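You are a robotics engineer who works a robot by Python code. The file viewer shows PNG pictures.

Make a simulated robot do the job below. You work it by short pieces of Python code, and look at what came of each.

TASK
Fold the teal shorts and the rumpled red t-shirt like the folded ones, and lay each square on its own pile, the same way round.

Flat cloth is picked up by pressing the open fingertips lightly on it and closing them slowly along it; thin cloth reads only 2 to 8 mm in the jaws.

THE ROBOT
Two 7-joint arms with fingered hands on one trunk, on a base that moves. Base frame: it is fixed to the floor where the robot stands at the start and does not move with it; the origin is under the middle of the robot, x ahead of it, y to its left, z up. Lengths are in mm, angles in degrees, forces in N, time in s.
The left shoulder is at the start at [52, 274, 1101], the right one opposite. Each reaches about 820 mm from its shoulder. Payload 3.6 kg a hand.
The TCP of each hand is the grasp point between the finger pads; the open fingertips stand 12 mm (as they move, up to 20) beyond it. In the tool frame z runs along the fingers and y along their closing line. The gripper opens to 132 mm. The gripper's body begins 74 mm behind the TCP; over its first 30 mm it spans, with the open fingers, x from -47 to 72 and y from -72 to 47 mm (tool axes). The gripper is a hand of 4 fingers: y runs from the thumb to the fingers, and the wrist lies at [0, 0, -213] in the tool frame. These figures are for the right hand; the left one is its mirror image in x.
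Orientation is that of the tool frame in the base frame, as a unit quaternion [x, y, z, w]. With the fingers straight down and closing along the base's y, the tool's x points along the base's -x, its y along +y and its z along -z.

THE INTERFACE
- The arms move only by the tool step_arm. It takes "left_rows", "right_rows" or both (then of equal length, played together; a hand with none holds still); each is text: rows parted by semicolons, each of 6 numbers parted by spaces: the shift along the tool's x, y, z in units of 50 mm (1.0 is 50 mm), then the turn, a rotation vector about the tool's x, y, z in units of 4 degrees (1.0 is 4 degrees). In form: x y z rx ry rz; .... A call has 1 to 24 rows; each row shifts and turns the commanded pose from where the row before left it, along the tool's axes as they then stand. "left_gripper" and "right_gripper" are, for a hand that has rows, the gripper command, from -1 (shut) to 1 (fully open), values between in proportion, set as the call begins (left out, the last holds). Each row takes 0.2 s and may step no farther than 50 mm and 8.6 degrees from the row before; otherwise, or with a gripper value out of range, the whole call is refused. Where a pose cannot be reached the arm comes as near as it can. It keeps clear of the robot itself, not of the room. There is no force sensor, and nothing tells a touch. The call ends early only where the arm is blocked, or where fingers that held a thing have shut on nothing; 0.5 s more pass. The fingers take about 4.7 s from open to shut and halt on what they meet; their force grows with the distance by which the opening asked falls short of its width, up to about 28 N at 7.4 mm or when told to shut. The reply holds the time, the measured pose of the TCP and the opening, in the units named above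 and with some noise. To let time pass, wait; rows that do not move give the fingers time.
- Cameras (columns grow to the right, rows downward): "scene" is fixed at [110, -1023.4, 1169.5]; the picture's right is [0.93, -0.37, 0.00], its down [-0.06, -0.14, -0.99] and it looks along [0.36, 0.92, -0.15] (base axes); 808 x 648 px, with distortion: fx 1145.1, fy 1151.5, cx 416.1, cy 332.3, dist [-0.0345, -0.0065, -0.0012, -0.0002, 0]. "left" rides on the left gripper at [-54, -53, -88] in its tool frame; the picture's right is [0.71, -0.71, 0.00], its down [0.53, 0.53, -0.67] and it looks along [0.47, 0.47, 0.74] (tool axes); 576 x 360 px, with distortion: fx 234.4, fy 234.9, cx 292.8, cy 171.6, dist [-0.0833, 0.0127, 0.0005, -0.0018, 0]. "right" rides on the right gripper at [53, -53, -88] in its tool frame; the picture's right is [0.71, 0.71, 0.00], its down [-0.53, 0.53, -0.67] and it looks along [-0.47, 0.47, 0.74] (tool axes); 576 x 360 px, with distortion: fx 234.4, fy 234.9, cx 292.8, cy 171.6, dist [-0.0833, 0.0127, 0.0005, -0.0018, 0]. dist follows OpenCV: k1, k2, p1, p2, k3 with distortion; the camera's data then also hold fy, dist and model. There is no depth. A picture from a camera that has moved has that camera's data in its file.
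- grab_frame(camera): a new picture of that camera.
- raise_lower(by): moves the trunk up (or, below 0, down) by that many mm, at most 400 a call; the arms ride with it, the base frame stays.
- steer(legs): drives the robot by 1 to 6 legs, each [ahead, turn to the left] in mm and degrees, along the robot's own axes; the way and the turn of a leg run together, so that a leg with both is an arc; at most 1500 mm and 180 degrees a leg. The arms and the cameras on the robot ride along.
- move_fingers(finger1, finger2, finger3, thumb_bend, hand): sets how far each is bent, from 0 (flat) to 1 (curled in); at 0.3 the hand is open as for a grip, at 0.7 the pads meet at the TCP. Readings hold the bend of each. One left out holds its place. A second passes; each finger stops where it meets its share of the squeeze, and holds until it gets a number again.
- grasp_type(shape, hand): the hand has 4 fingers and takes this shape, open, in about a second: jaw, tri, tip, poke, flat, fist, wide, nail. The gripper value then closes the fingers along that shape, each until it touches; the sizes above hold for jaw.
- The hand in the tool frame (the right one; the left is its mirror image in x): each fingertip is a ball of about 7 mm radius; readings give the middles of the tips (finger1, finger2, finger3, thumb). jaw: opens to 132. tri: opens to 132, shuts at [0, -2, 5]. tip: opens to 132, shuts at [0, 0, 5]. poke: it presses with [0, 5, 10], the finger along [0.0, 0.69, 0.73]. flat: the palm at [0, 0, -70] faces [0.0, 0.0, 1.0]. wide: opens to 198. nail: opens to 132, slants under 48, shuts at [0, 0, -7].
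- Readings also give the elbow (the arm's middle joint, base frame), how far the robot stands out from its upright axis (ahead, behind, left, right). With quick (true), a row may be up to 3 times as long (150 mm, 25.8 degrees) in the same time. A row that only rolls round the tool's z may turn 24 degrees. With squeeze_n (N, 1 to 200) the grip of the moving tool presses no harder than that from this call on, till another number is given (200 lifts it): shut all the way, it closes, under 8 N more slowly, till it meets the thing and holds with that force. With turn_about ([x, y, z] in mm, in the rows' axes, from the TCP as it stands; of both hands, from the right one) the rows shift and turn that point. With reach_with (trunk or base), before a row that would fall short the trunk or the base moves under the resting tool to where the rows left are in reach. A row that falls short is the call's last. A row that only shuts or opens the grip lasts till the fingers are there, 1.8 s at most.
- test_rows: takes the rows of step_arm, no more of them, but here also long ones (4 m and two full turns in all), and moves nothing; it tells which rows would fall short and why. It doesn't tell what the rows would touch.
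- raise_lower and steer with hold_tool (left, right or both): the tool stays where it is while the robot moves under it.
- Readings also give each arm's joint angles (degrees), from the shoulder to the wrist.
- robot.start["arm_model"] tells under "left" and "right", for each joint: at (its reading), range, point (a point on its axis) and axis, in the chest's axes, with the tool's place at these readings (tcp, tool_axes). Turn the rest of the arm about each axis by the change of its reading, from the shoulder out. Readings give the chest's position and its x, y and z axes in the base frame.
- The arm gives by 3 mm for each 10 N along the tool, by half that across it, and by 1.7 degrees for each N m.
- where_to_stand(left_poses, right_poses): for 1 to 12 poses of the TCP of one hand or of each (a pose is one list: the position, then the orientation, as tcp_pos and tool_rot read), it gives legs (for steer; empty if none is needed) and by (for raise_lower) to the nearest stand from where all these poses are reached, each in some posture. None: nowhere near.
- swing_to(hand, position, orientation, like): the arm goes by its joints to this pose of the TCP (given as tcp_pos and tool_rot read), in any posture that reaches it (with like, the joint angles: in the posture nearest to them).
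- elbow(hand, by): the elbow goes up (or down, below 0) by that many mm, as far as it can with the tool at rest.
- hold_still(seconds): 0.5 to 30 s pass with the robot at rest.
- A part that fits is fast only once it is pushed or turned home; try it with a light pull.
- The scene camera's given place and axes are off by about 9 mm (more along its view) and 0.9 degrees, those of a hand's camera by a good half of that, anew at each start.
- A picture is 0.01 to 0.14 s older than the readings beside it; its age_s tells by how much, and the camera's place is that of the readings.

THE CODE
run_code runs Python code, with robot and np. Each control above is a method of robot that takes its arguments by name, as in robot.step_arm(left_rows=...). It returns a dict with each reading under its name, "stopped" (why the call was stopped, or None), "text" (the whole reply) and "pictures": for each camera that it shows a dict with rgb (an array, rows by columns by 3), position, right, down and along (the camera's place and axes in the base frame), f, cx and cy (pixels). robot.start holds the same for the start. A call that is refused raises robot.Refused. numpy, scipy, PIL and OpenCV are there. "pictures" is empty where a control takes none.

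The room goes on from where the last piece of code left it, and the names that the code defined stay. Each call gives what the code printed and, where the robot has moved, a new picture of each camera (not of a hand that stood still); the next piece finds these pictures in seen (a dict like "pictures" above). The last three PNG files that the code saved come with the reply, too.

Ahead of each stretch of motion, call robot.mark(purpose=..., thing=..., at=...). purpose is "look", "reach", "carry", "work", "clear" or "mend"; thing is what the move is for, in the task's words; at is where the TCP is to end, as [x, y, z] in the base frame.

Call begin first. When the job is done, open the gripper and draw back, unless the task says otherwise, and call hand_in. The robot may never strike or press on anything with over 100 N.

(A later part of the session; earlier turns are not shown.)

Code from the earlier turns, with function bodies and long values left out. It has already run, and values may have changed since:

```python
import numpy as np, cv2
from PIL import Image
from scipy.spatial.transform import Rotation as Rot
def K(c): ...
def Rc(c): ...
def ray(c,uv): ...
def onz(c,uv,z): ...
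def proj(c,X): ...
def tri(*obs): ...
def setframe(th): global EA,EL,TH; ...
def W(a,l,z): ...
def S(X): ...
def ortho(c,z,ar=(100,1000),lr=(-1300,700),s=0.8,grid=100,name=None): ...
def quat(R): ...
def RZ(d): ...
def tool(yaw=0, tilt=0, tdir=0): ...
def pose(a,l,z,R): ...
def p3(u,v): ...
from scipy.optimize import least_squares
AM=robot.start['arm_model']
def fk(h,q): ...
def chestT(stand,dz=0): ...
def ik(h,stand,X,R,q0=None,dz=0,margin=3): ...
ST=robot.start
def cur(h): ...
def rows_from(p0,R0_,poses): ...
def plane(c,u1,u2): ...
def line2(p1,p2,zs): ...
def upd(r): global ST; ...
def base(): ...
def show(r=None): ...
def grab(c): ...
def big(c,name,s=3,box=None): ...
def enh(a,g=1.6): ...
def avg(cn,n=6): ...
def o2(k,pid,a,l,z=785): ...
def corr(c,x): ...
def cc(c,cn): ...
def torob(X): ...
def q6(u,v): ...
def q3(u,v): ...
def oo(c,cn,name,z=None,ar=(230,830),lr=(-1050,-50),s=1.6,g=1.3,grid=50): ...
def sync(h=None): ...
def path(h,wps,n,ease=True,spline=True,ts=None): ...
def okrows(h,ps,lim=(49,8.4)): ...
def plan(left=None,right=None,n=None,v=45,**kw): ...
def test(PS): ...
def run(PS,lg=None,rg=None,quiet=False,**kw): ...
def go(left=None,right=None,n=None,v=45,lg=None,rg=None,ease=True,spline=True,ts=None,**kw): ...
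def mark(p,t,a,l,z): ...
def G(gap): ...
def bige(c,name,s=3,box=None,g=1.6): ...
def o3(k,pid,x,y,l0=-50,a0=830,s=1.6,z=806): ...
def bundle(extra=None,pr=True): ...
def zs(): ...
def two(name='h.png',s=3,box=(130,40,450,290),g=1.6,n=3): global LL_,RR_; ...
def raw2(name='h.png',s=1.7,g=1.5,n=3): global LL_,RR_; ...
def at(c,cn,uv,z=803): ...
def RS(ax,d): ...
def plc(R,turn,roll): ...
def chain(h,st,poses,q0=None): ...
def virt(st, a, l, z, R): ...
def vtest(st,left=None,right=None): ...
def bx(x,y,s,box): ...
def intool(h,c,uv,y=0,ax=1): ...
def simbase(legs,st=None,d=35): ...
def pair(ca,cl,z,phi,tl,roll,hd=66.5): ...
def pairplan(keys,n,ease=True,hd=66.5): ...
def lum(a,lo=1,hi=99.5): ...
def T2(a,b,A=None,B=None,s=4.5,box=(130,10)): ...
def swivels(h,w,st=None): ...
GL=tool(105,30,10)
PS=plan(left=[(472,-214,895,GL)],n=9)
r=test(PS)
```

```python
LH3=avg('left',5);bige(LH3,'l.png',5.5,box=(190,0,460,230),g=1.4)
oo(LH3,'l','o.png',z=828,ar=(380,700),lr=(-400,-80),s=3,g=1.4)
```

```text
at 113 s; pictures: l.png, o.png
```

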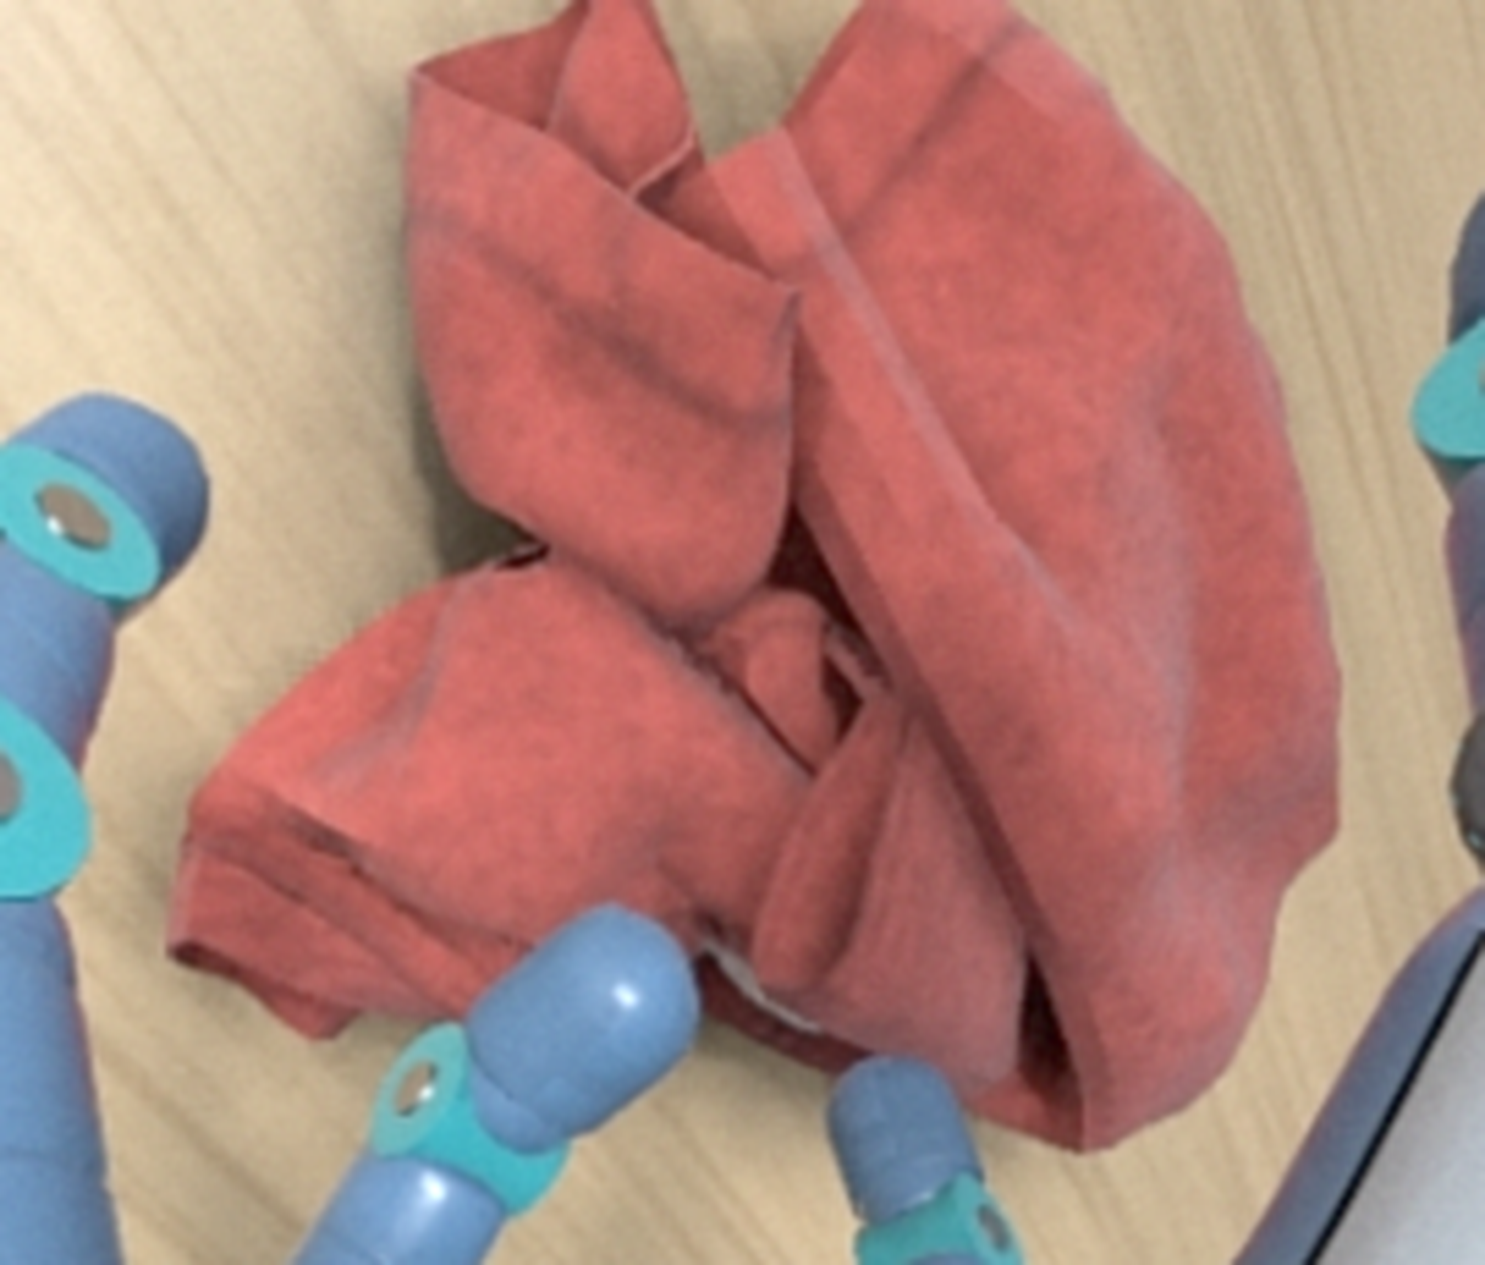

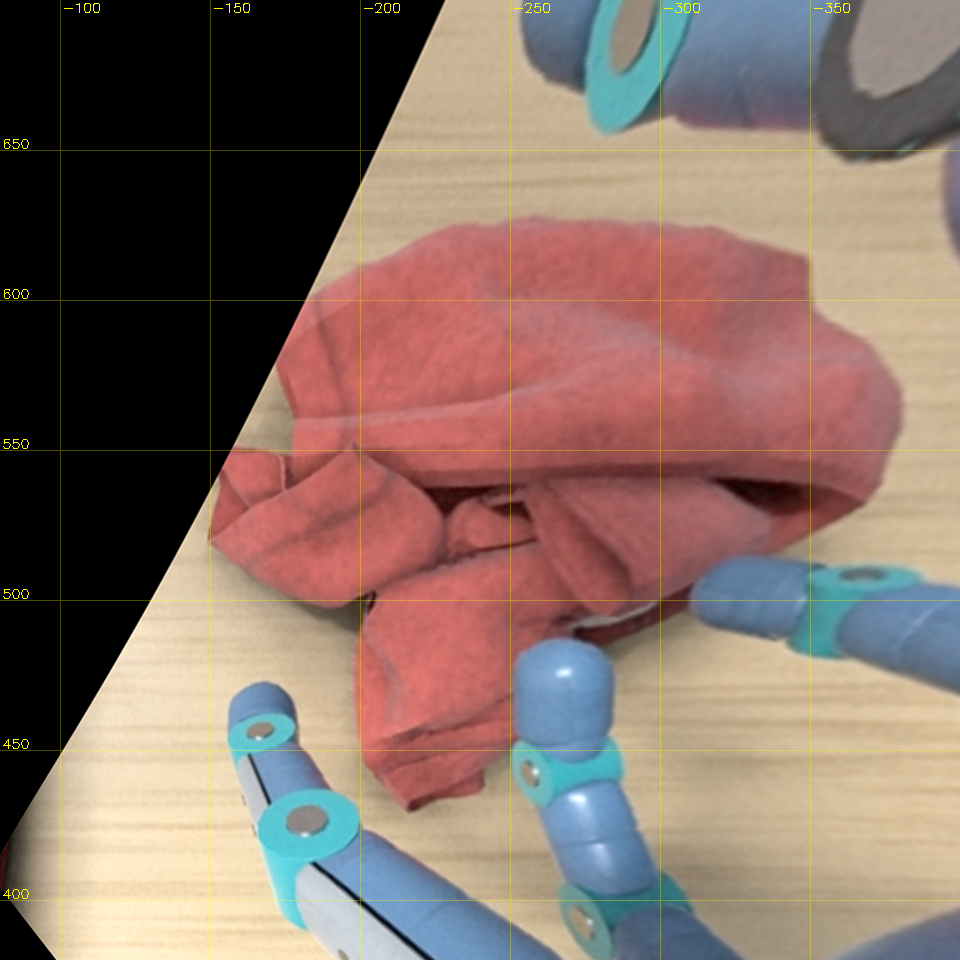

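```python
mark('reach','red t-shirt',476,-214,817)
go(left=[(474,-214,850,GL),(476,-214,817,GL)],n=6,quiet=True);zs();print(ST['left_fingertips'],S(ST['left_elbow']))
c=avg('left',2);bige(c,'l.png',2.5,g=1.4)
mark('work','red t-shirt',476,-214,817)
upd(robot.move_fingers(finger1=0.8,finger3=0.8,hand='left'));zs();print(ST['left_fingertips'],ST['left_bend'])
c=avg('left',2);bige(c,'l2.png',2.5,g=1.4)
```

```text
left cmd [ 476. -214.  817.] meas [ 476.4 -214.5  817.9] tipz [  4.5 -39.2   4.7 -15.4] tipy [ -16.9 -101.8] ballbottom [805.4 853.3 808.4 874.7] gap 94.4
right cmd [ 440. -520. 1000.] meas [ 440.3 -520.3  999.8] tipz [-8.6  5.  -9.5  5.2] tipy [ 55.8 -57.2] ballbottom [ 995.4 1006.7 1007.3  968.8] gap 99.3
[[-35.2, -0.1, 4.5], [0.4, -16.9, -39.2], [34.3, 0.2, 4.7], [0.4, -101.8, -15.4]] [ 412.9  -13.2 1187.9]
left cmd [ 476. -214.  817.] meas [ 476.2 -214.2  817.4] tipz [  0.2 -39.2   0.9 -15.4] tipy [ -16.9 -101.8] ballbottom [810.  852.8 810.  874. ] gap 88.1
right cmd [ 440. -520. 1000.] meas [ 440.3 -520.3  999.7] tipz [-8.6  5.  -9.5  5.2] tipy [ 55.8 -57.2] ballbottom [ 995.3 1006.6 1007.2  968.7] gap 99.3
[[-7.7, -0.2, 0.2], [0.4, -16.9, -39.2], [8.1, -0.1, 0.9], [0.4, -101.8, -15.4]] [0.72, 1.0, 0.71, 0.16]
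at 117 s; pictures: scene, left, l.png, l2.png
```

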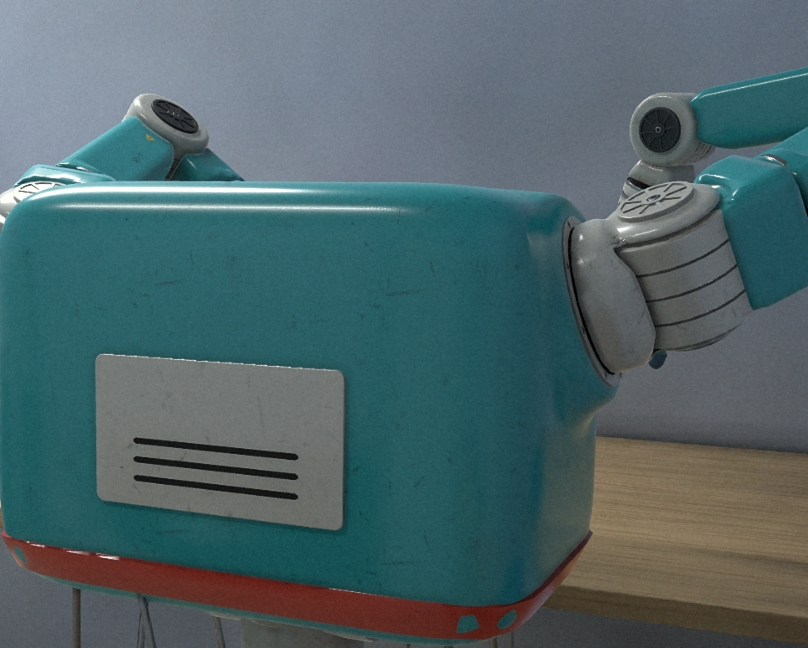

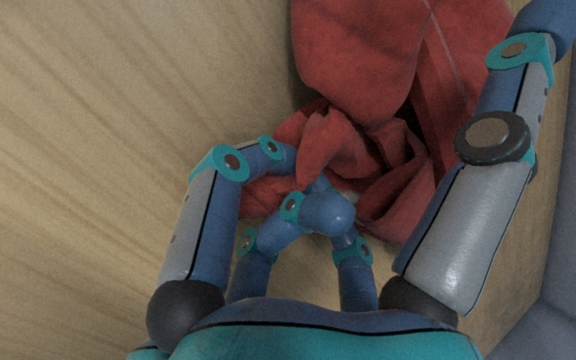

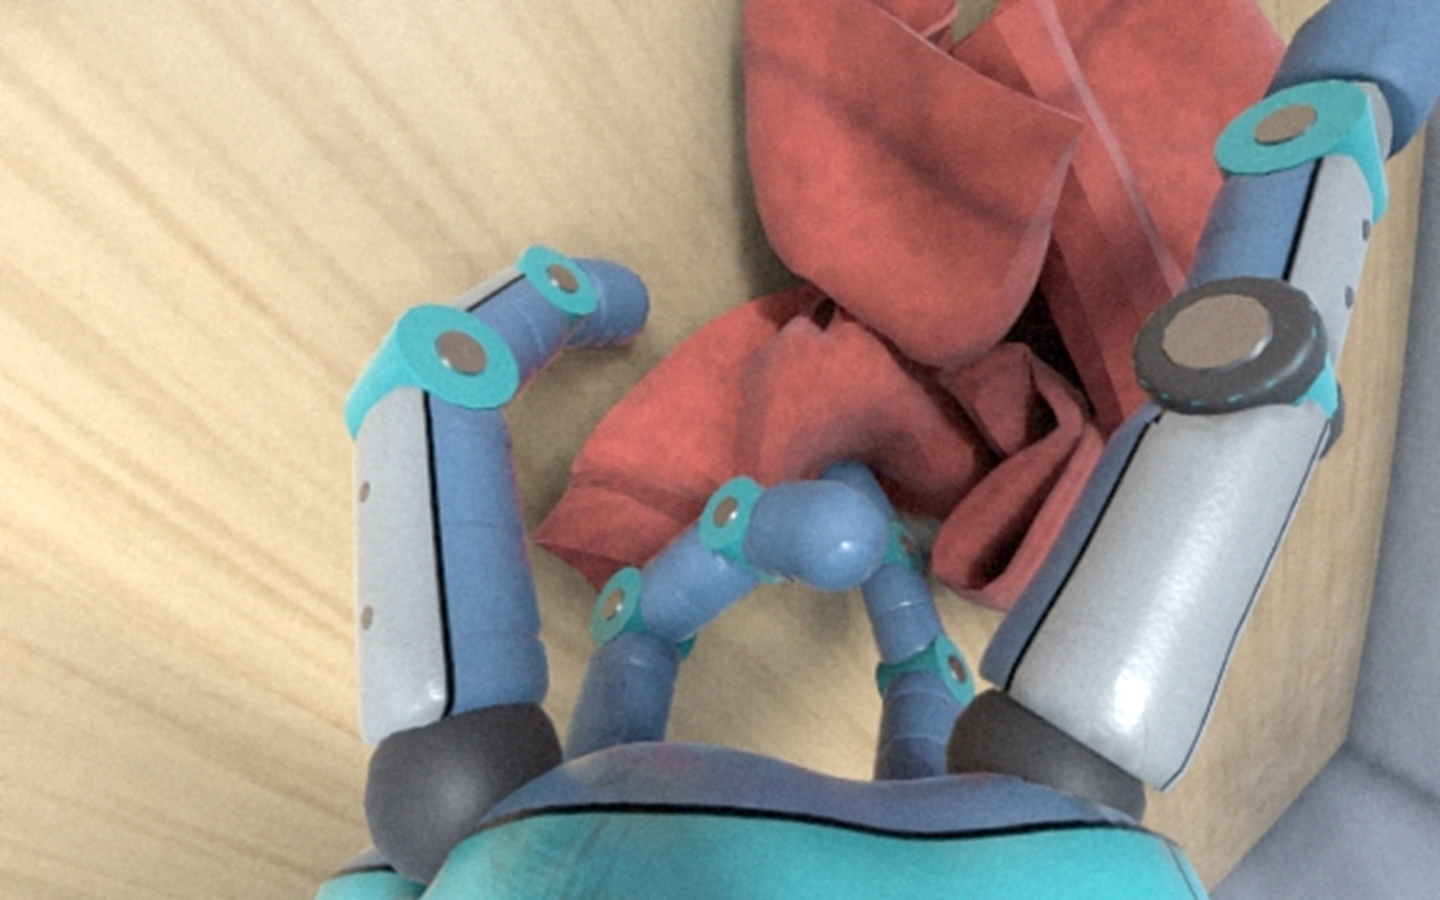

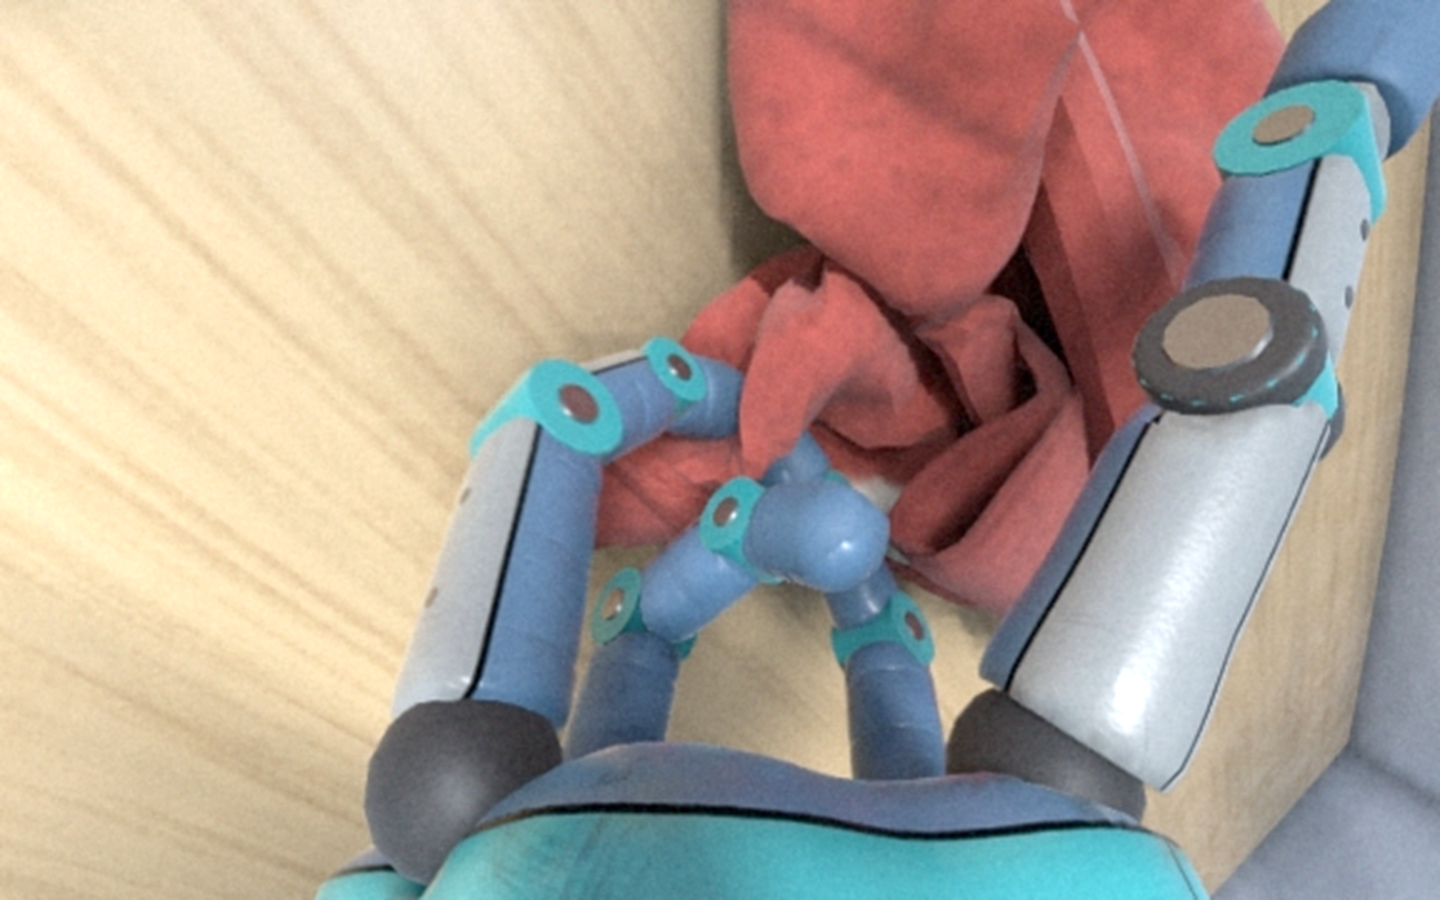

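```python
mark('work','red t-shirt',520,-270,1330)
def look(az,tilt,h='right'): return tool(az-45 if h=='right' else az-135,tilt,az)
PS=plan(left=[(485,-225,900,tool(100,32,8)),(510,-255,1120,tool(60,50,0)),(520,-270,1330,tool(15,70,-10))],right=[(470,-590,1070,look(80,48))],n=18,v=40);r=test(PS)
def elbows(PS,step=4):
    for h in PS:
        q=ST[h+'_joint angles']
        for P_,R_ in PS[h][step-1::step]+[PS[h][-1]]:
            q,e=ik(h,base(),P_,R_,q);Rc_,tc=chestT(base());print(h,round(e),q.round(),S(Rc_@fk(h,q)[2][3]+tc).round())
elbows(PS,8)
if 'every row' in r['text']:
    run(PS,quiet=True);show();raw2()
    e=enh(RR_['rgb'],1.5)[::-1,::-1];Image.fromarray(e[20:,120:460]).resize((340*4,340*4),Image.LANCZOS).save('r.png')
```

```text
18 every row is in reach
left fingertips at the last pose, as now bent (base frame): [[551.0, 203.0, 1336.0], [533.0, 166.0, 1350.0], [552.0, 196.0, 1323.0], [607.0, 125.0, 1376.0]]
right fingertips at the last pose, as now bent (base frame): [[729.0, -137.0, 1025.0], [702.0, -56.0, 1096.0], [783.0, 15.0, 1127.0], [798.0, -50.0, 1036.0]]
left 0 [ 132.   54.  -96.  131. -103.   77.   89.] [ 335.   13. 1307.]
left 0 [ 145.   62.  -85.  114. -101.   76.   22.] [ 267.   39. 1349.]
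left 0 [ 146.   63.  -84.  111. -100.   74.   13.] [ 261.   43. 1351.]
right 0 [108.  89. -84. 130. 120. -55. -38.] [ 259. -901. 1213.]
right 0 [ 99.  98. -79. 122. 141. -54. -85.] [ 219. -924. 1196.]
right 0 [ 98.  99. -78. 121. 144. -54. -91.] [ 217. -926. 1194.]
t 121.3 stopped None base [  72.5 -365.7    0.8] chest [329.2, -186.9, 1074.2]
left [ 520.2 -269.4 1330.5] z [0.92, -0.17, -0.34] y [0.02, 0.92, -0.4] gap 88.1 bend [0.72, 1.0, 0.71, 0.17] q [152.5, 63.6, -92.3, 111.6, -97.8, 68.6, 13.1] elb [ 238.5   39.6 1363. ]
right [ 470.  -590.1 1070.1] z [0.13, 0.73, -0.67] y [-0.61, 0.59, 0.52] gap 99.3 bend [0.06, 0.4, 0.06, 0.4] q [96.0, 97.5, -76.1, 120.4, 143.2, -54.7, -90.2] elb [ 218.5 -927.5 1193.1]
at 122 s; pictures: scene, right, left, h.png, r.png
```

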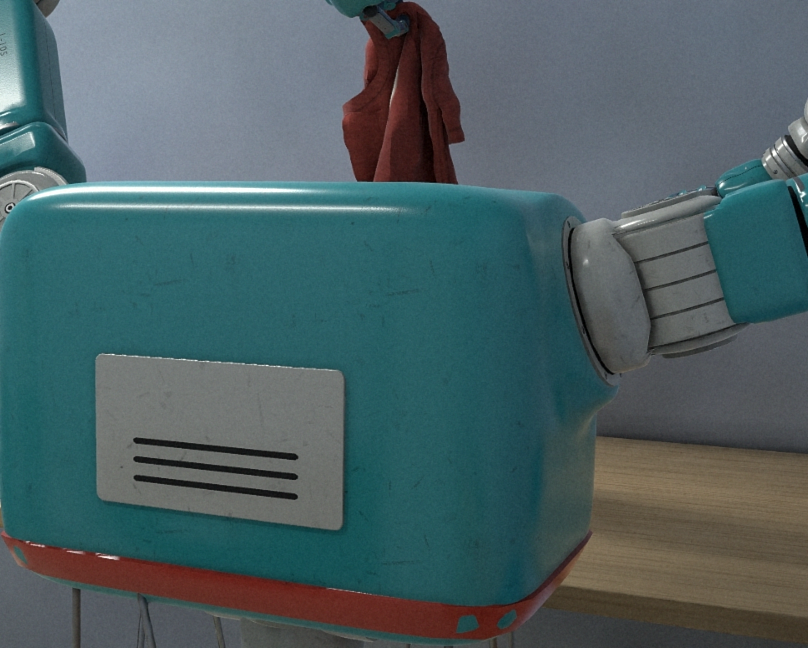

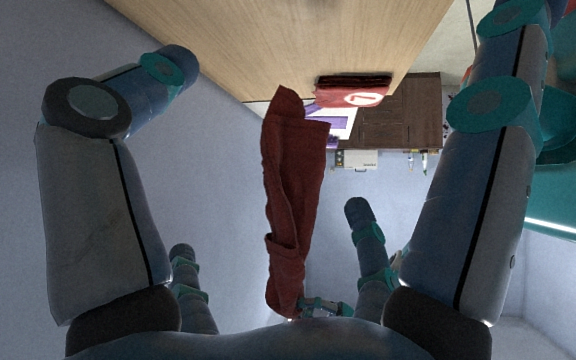

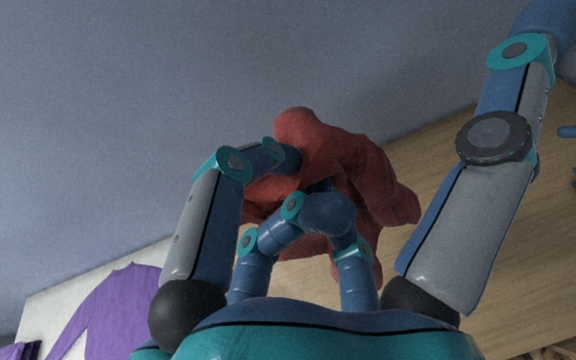

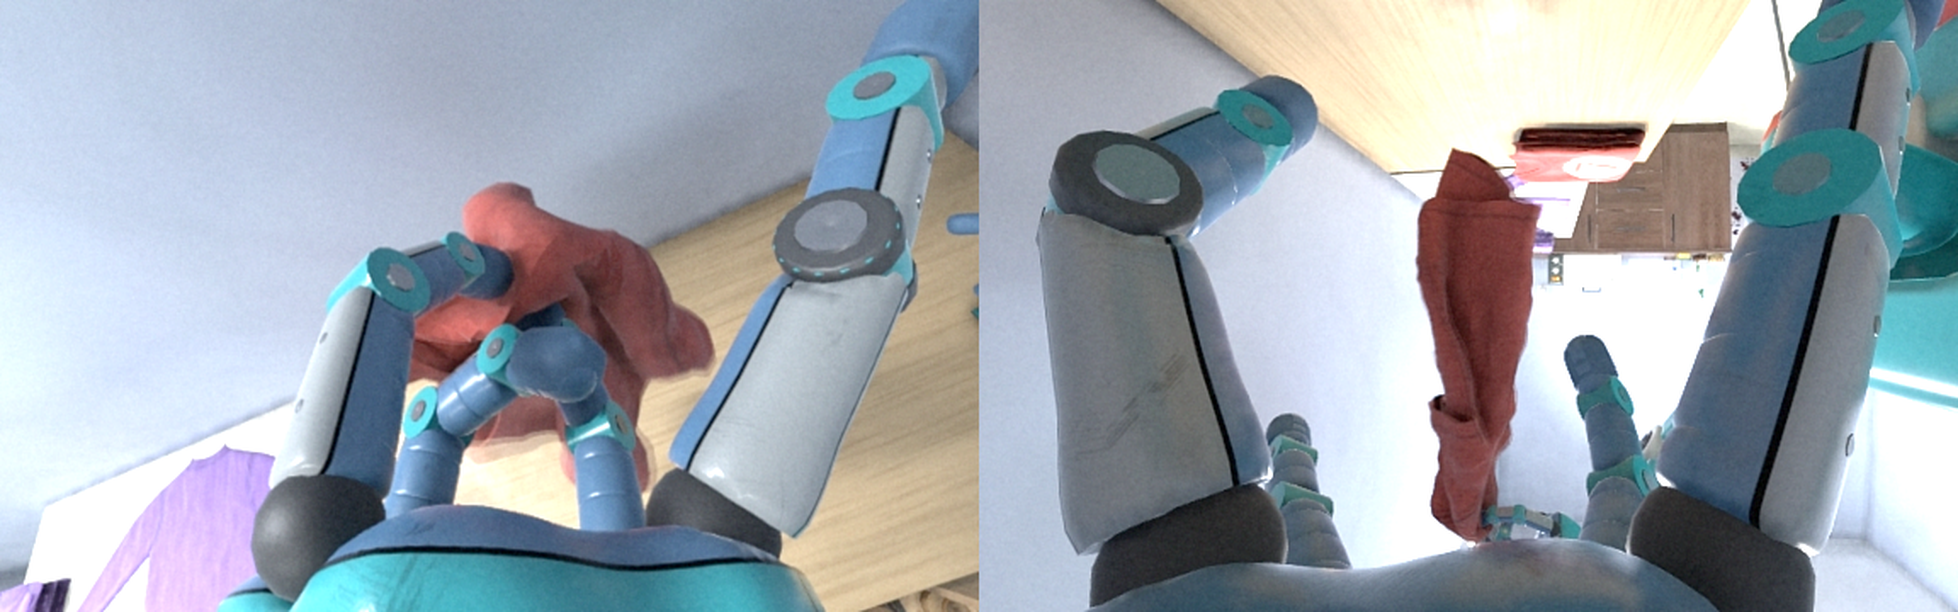

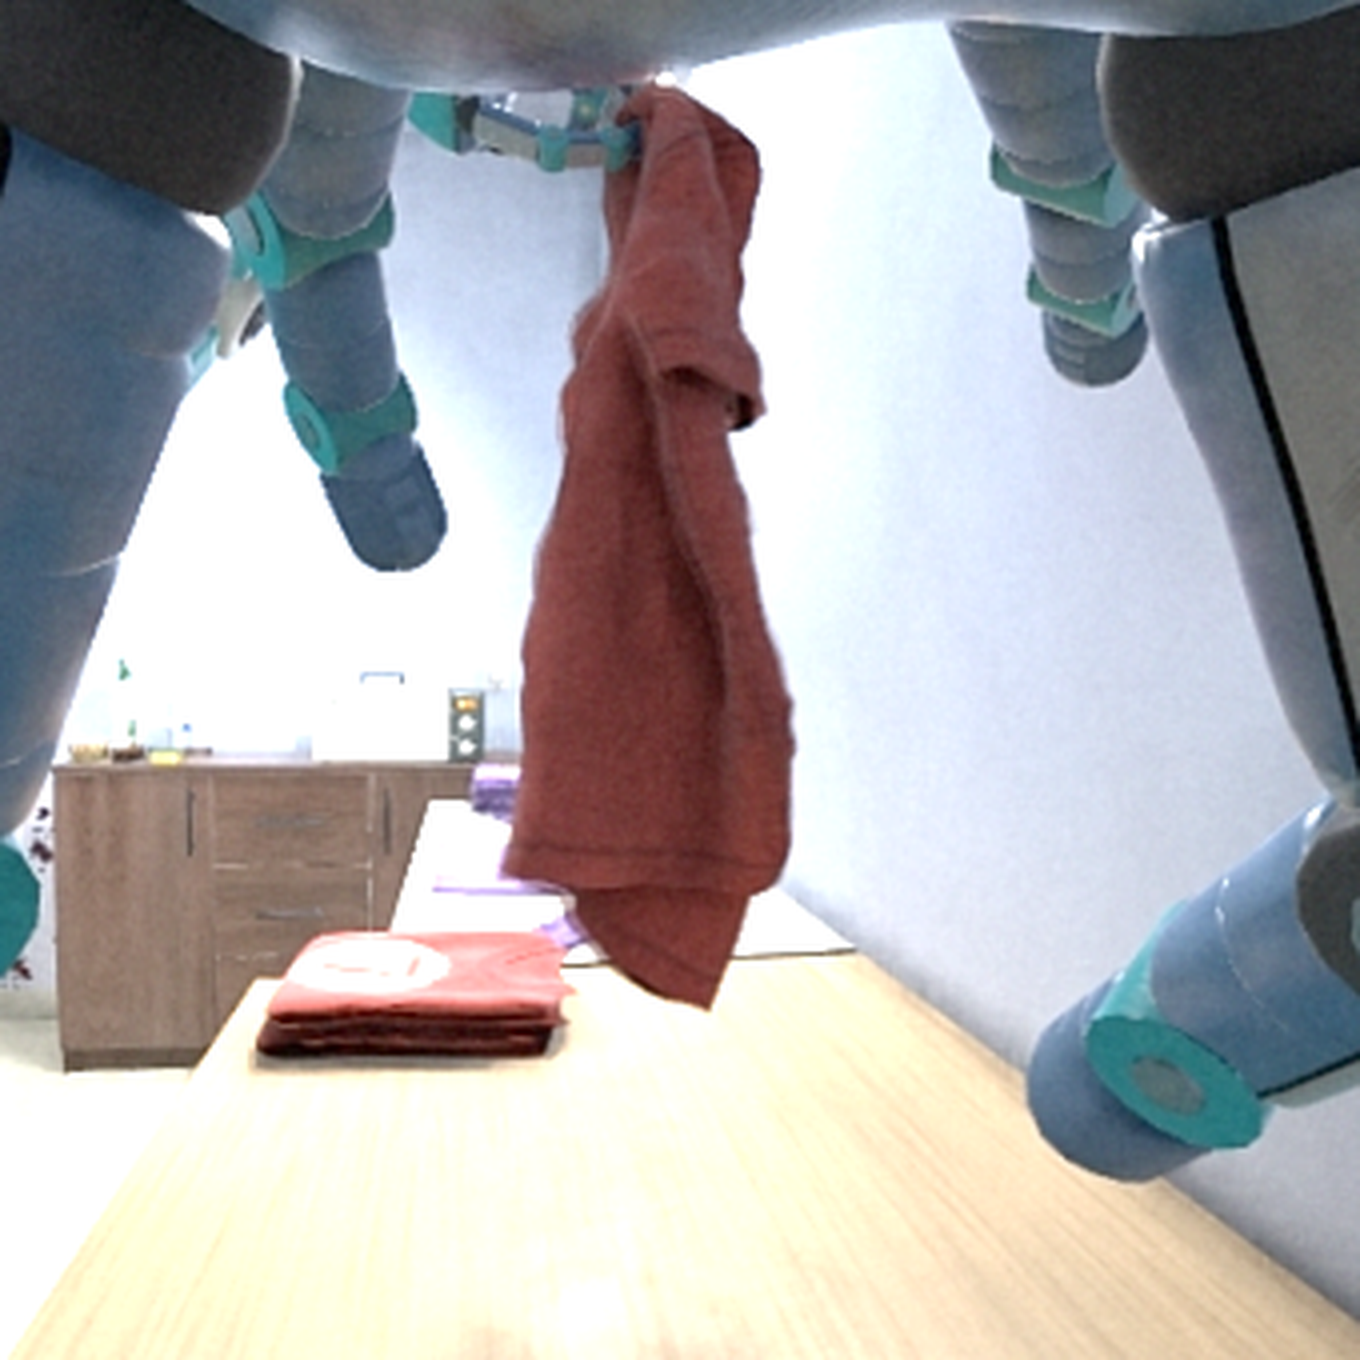

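```python
show()
SC=avg('scene',6);RR_=avg('right',6);LL_=avg('left',6)
bige(SC,'s.png',3.5,(250,0,560,300),1.3)
e=dict(RR_);e['rgb']=RR_['rgb'][::-1,::-1].copy();bige(e,'r.png',2.6,None,1.5)
bige(LL_,'l.png',2.6,None,1.5)
```

```text
t 121.3 stopped None base [  72.5 -365.7    0.8] chest [329.2, -186.9, 1074.2]
left [ 520.2 -269.4 1330.5] z [0.92, -0.17, -0.34] y [0.02, 0.92, -0.4] gap 88.1 bend [0.72, 1.0, 0.71, 0.17] q [152.5, 63.6, -92.3, 111.6, -97.8, 68.6, 13.1] elb [ 238.5   39.6 1363. ]
right [ 470.  -590.1 1070.1] z [0.13, 0.73, -0.67] y [-0.61, 0.59, 0.52] gap 99.3 bend [0.06, 0.4, 0.06, 0.4] q [96.0, 97.5, -76.1, 120.4, 143.2, -54.7, -90.2] elb [ 218.5 -927.5 1193.1]
at 127 s; pictures: s.png, r.png, l.png
```

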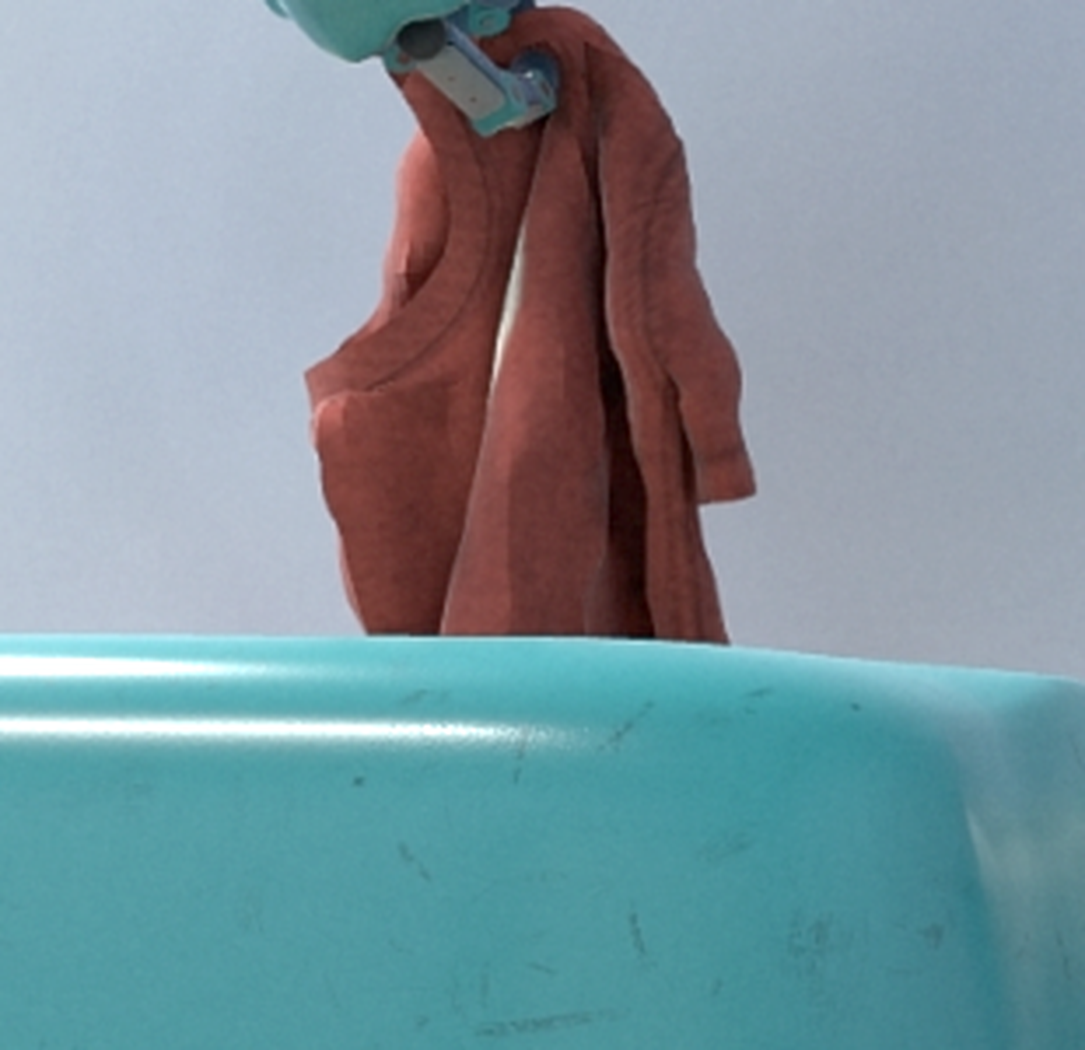

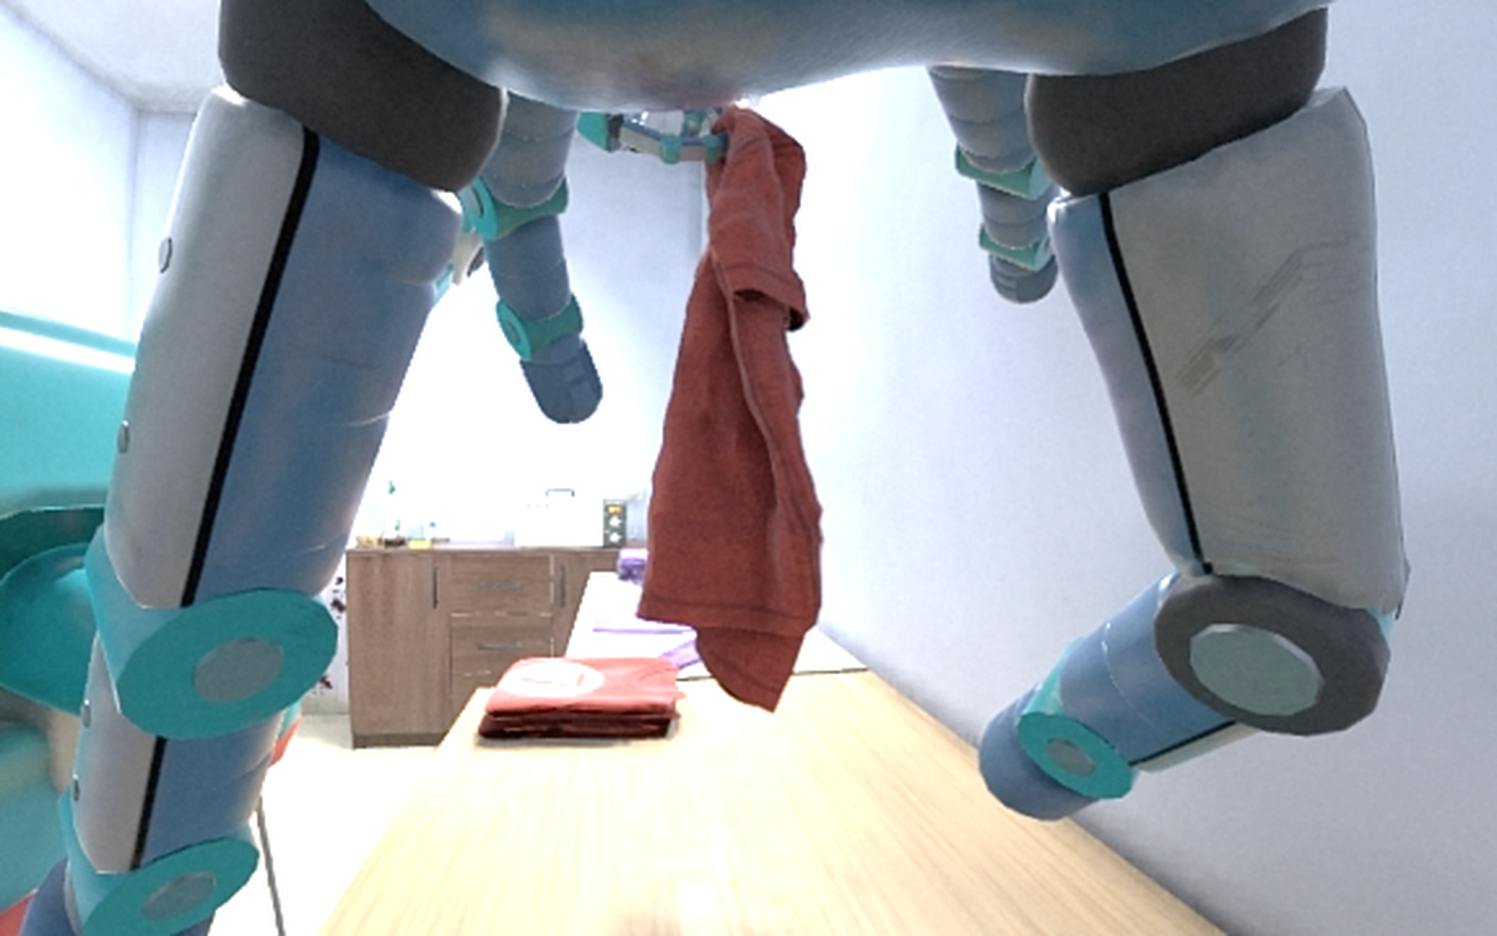

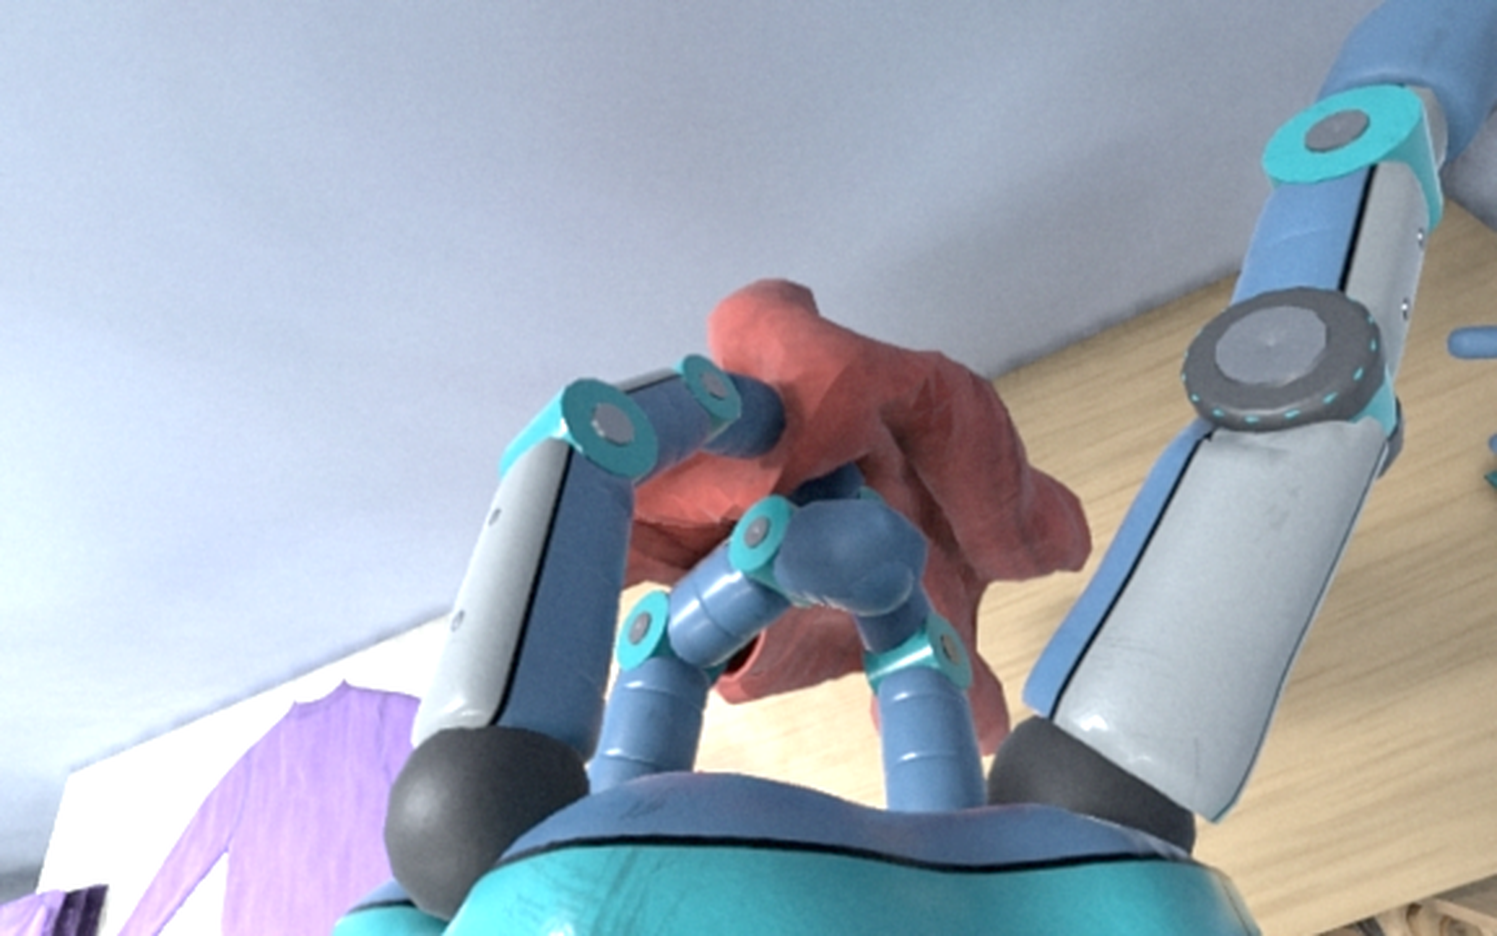

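```python
bS=(320,0,490,190);bige(SC,'s.png',6,bS,1.6)
e=dict(RR_);e['rgb']=RR_['rgb'][::-1,::-1].copy();bR=(215,25,335,145);bige(e,'r.png',9,bR,1.7)
bL=(230,90,440,300);bige(LL_,'l.png',5,bL,1.8)
print(S(cc(SC,'s')['position']),S(cc(RR_,'r')['position']),S(cc(LL_,'l')['position']))
print(ST['left_fingertips'],ST['right_fingertips'])
```

```text
[-678.4 -771.3 1169.7] [ 452.3 -695.4 1075. ] [ 456.8 -280.1 1426.8]
[[-6.6, -0.5, 1.2], [0.4, -16.9, -39.2], [8.1, 0.0, 2.2], [0.4, -101.8, -15.4]] [[94.8, 0.1, -8.6], [-0.2, 55.8, 5.0], [-95.7, 0.2, -9.5], [0.4, -57.2, 5.2]]
at 127 s; pictures: s.png, r.png, l.png
```

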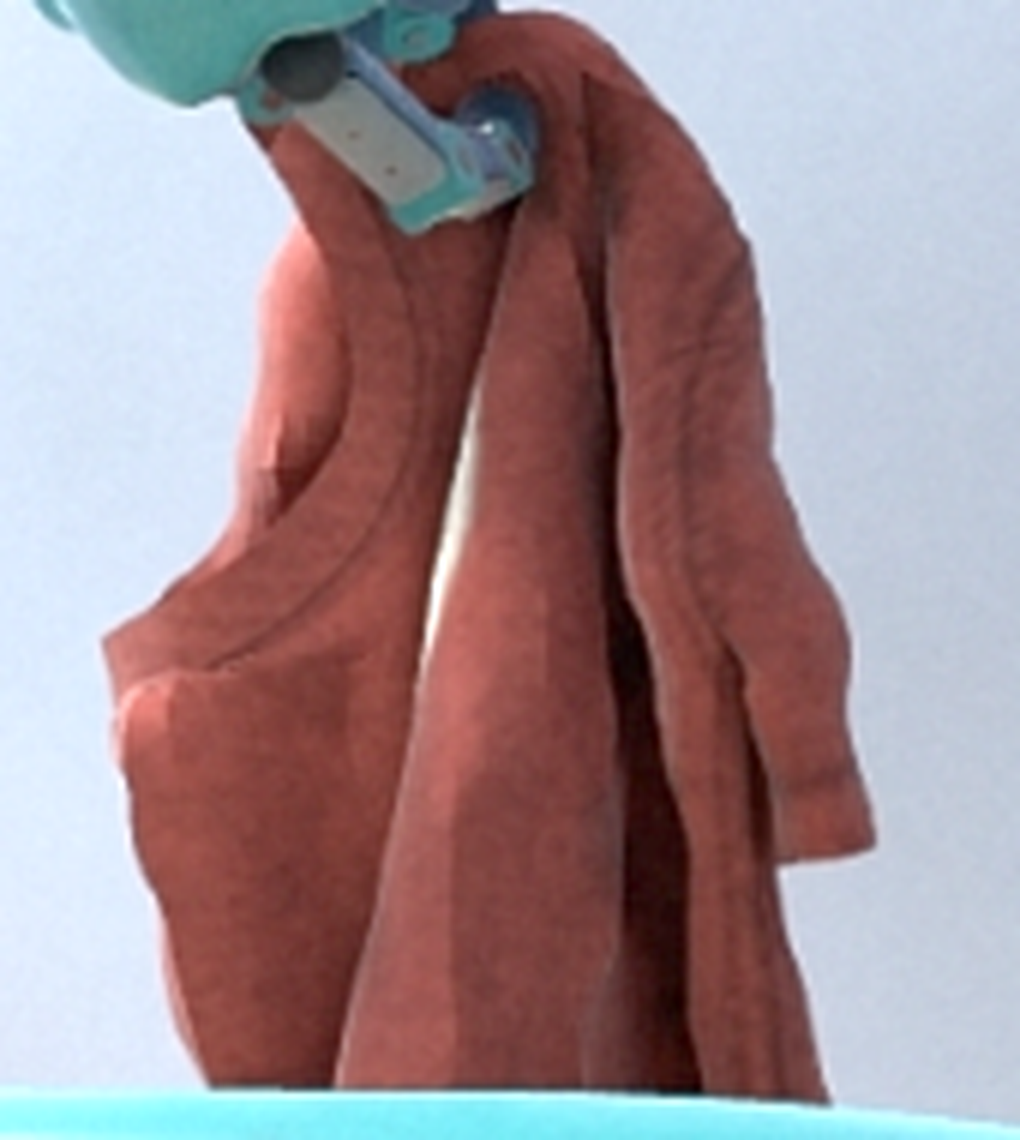

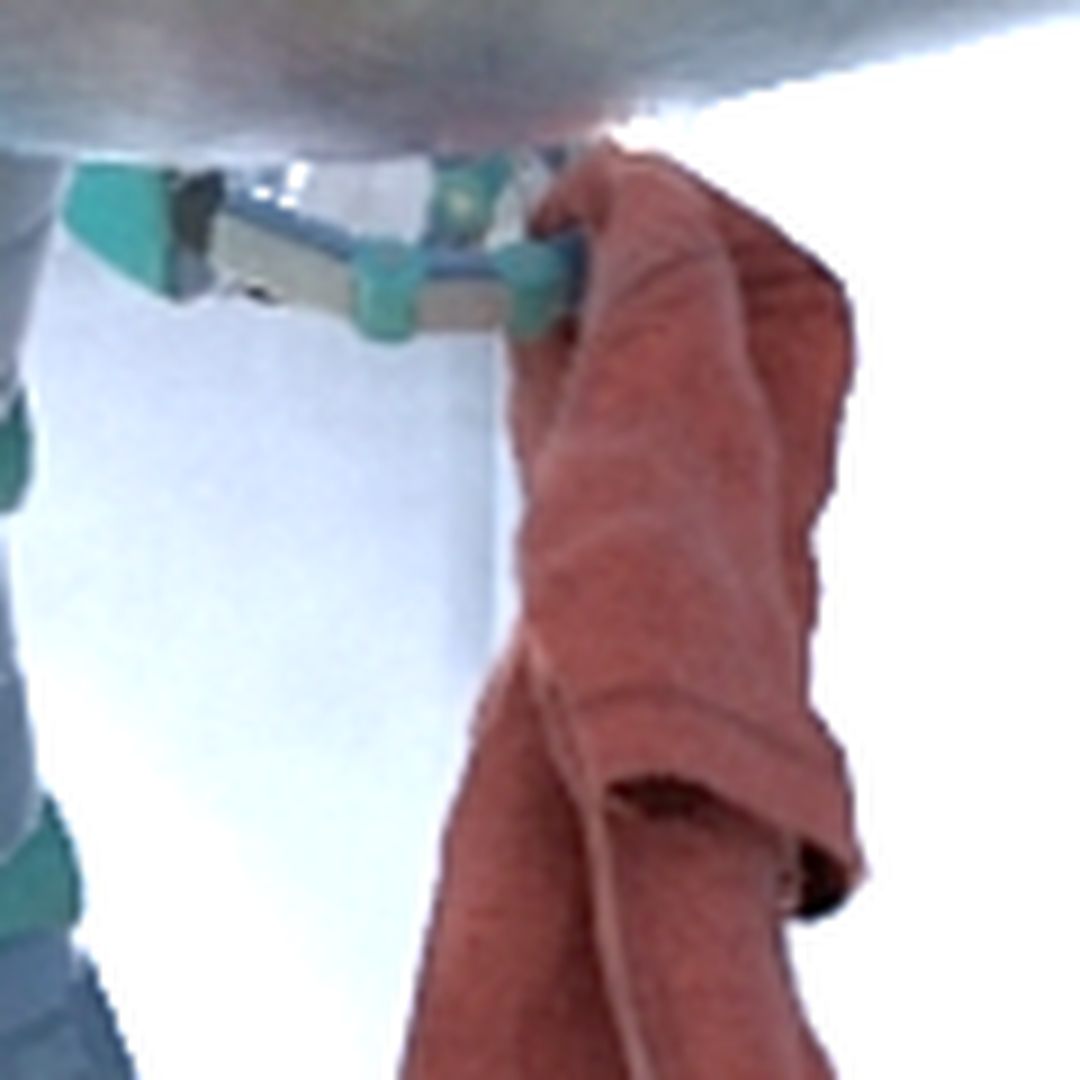

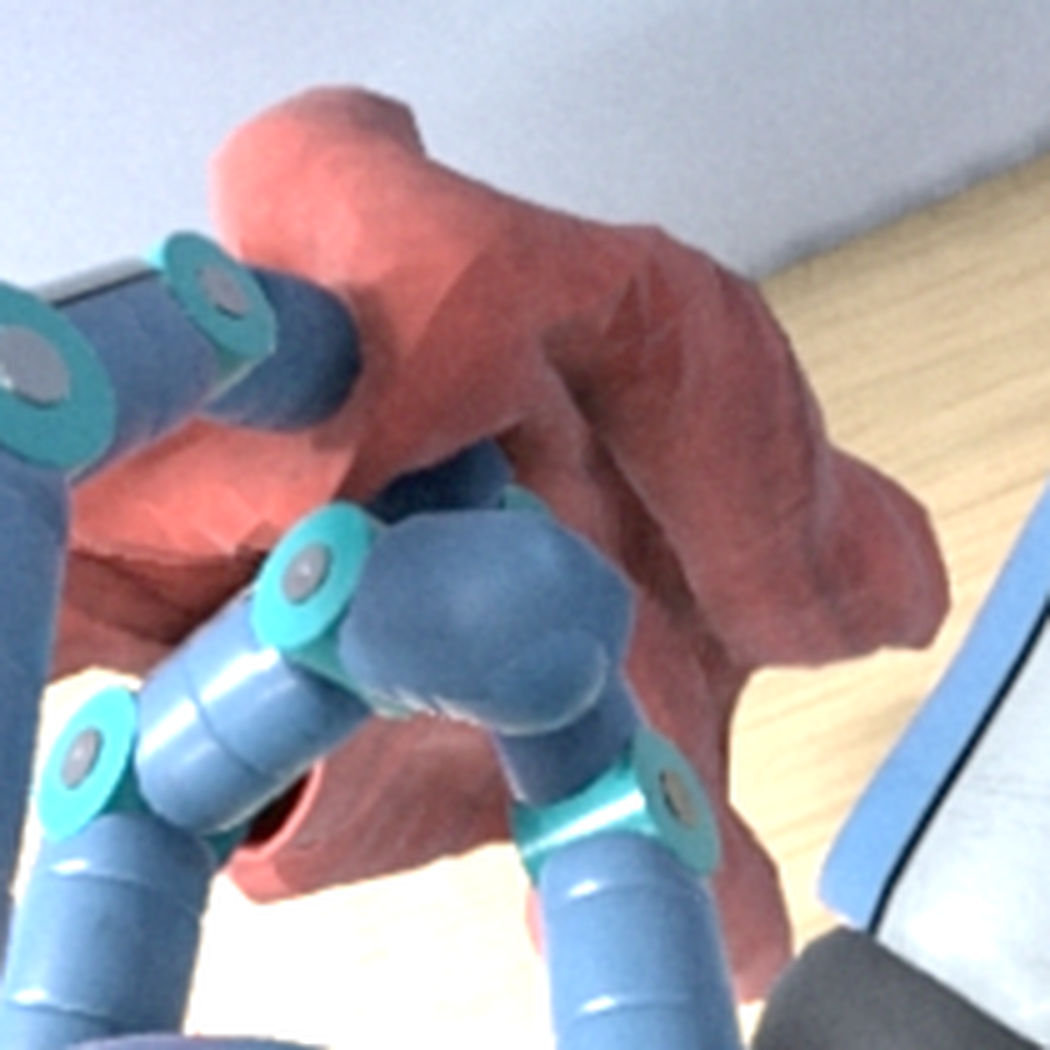

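```python
cS,cR,cL=cc(SC,'s'),cc(RR_,'r'),cc(LL_,'l')
def rr(x,y,s=9,b=bR):
    u,v=bx(x,y,s,b);return (575-u,359-v)
ss=lambda x,y:bx(x,y,6,bS)
ll=lambda x,y:bx(x,y,5,bL)
for nm,obs in dict(seam=[(cS,ss(750,255)),(cR,rr(720,250))],seam3=[(cS,ss(750,255)),(cR,rr(720,250)),(cL,ll(650,235))],
   cuff=[(cS,ss(875,845)),(cR,rr(650,778))],cuffL=[(cS,ss(875,845)),(cL,ll(945,600))],pit=[(cS,ss(740,660)),(cR,rr(530,640))],
   collar=[(cS,ss(105,640)),(cL,ll(225,870))],bump=[(cR,rr(850,300)),(cL,ll(330,95))],
   lowtip=[(cS,ss(500,110)),(cR,rr(570,260)),(cL,ll(470,470))]).items():
    X,e=tri(*obs);print(nm,S(X),e)
p,R=cur('left')
for t in ST['left_fingertips']:
    X=p+R@np.array(t);print(S(X),((proj(cS,X)[0]-bS[:2])*6).round(),((np.array([575,359])-proj(cR,X)[0]-bR[:2])*9).round(),((proj(cL,X)[0]-bL[:2])*5).round())
```

```text
seam [ 538.8 -314.5 1297.7] [3.9, 3.9]
seam3 [ 540.2 -310.8 1298.3] [3.7, 5.2, 3.5]
cuff [ 520.2 -344.2 1188.3] [1.4, 1.4]
cuffL [ 507.6 -347.  1186.5] [1.2, 1.2]
pit [ 502.4 -324.2 1220. ] [0.2, 0.2]
collar [ 499.6 -202.1 1224.7] [3.6, 3.6]
bump [ 573.7 -278.6 1313.1] [2.7, 2.7]
lowtip [ 512.9 -275.1 1318.8] [1.9, 4.2, 3.6]
[ 523.8 -267.7 1335.9] [492.  24.] [592. 208.] [303. 303.]
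[ 483.5 -278.5 1350.3] [461. -91.] [406.  93.] [541. 586.]
[ 519.1 -272.7 1322.9] [508.  92.] [574. 252.] [400. 381.]
[ 504.  -360.3 1376.1] [ 933. -254.] [ 569. -331.] [1672. -461.]
at 127 s; pictures: none, as the robot has not moved
```

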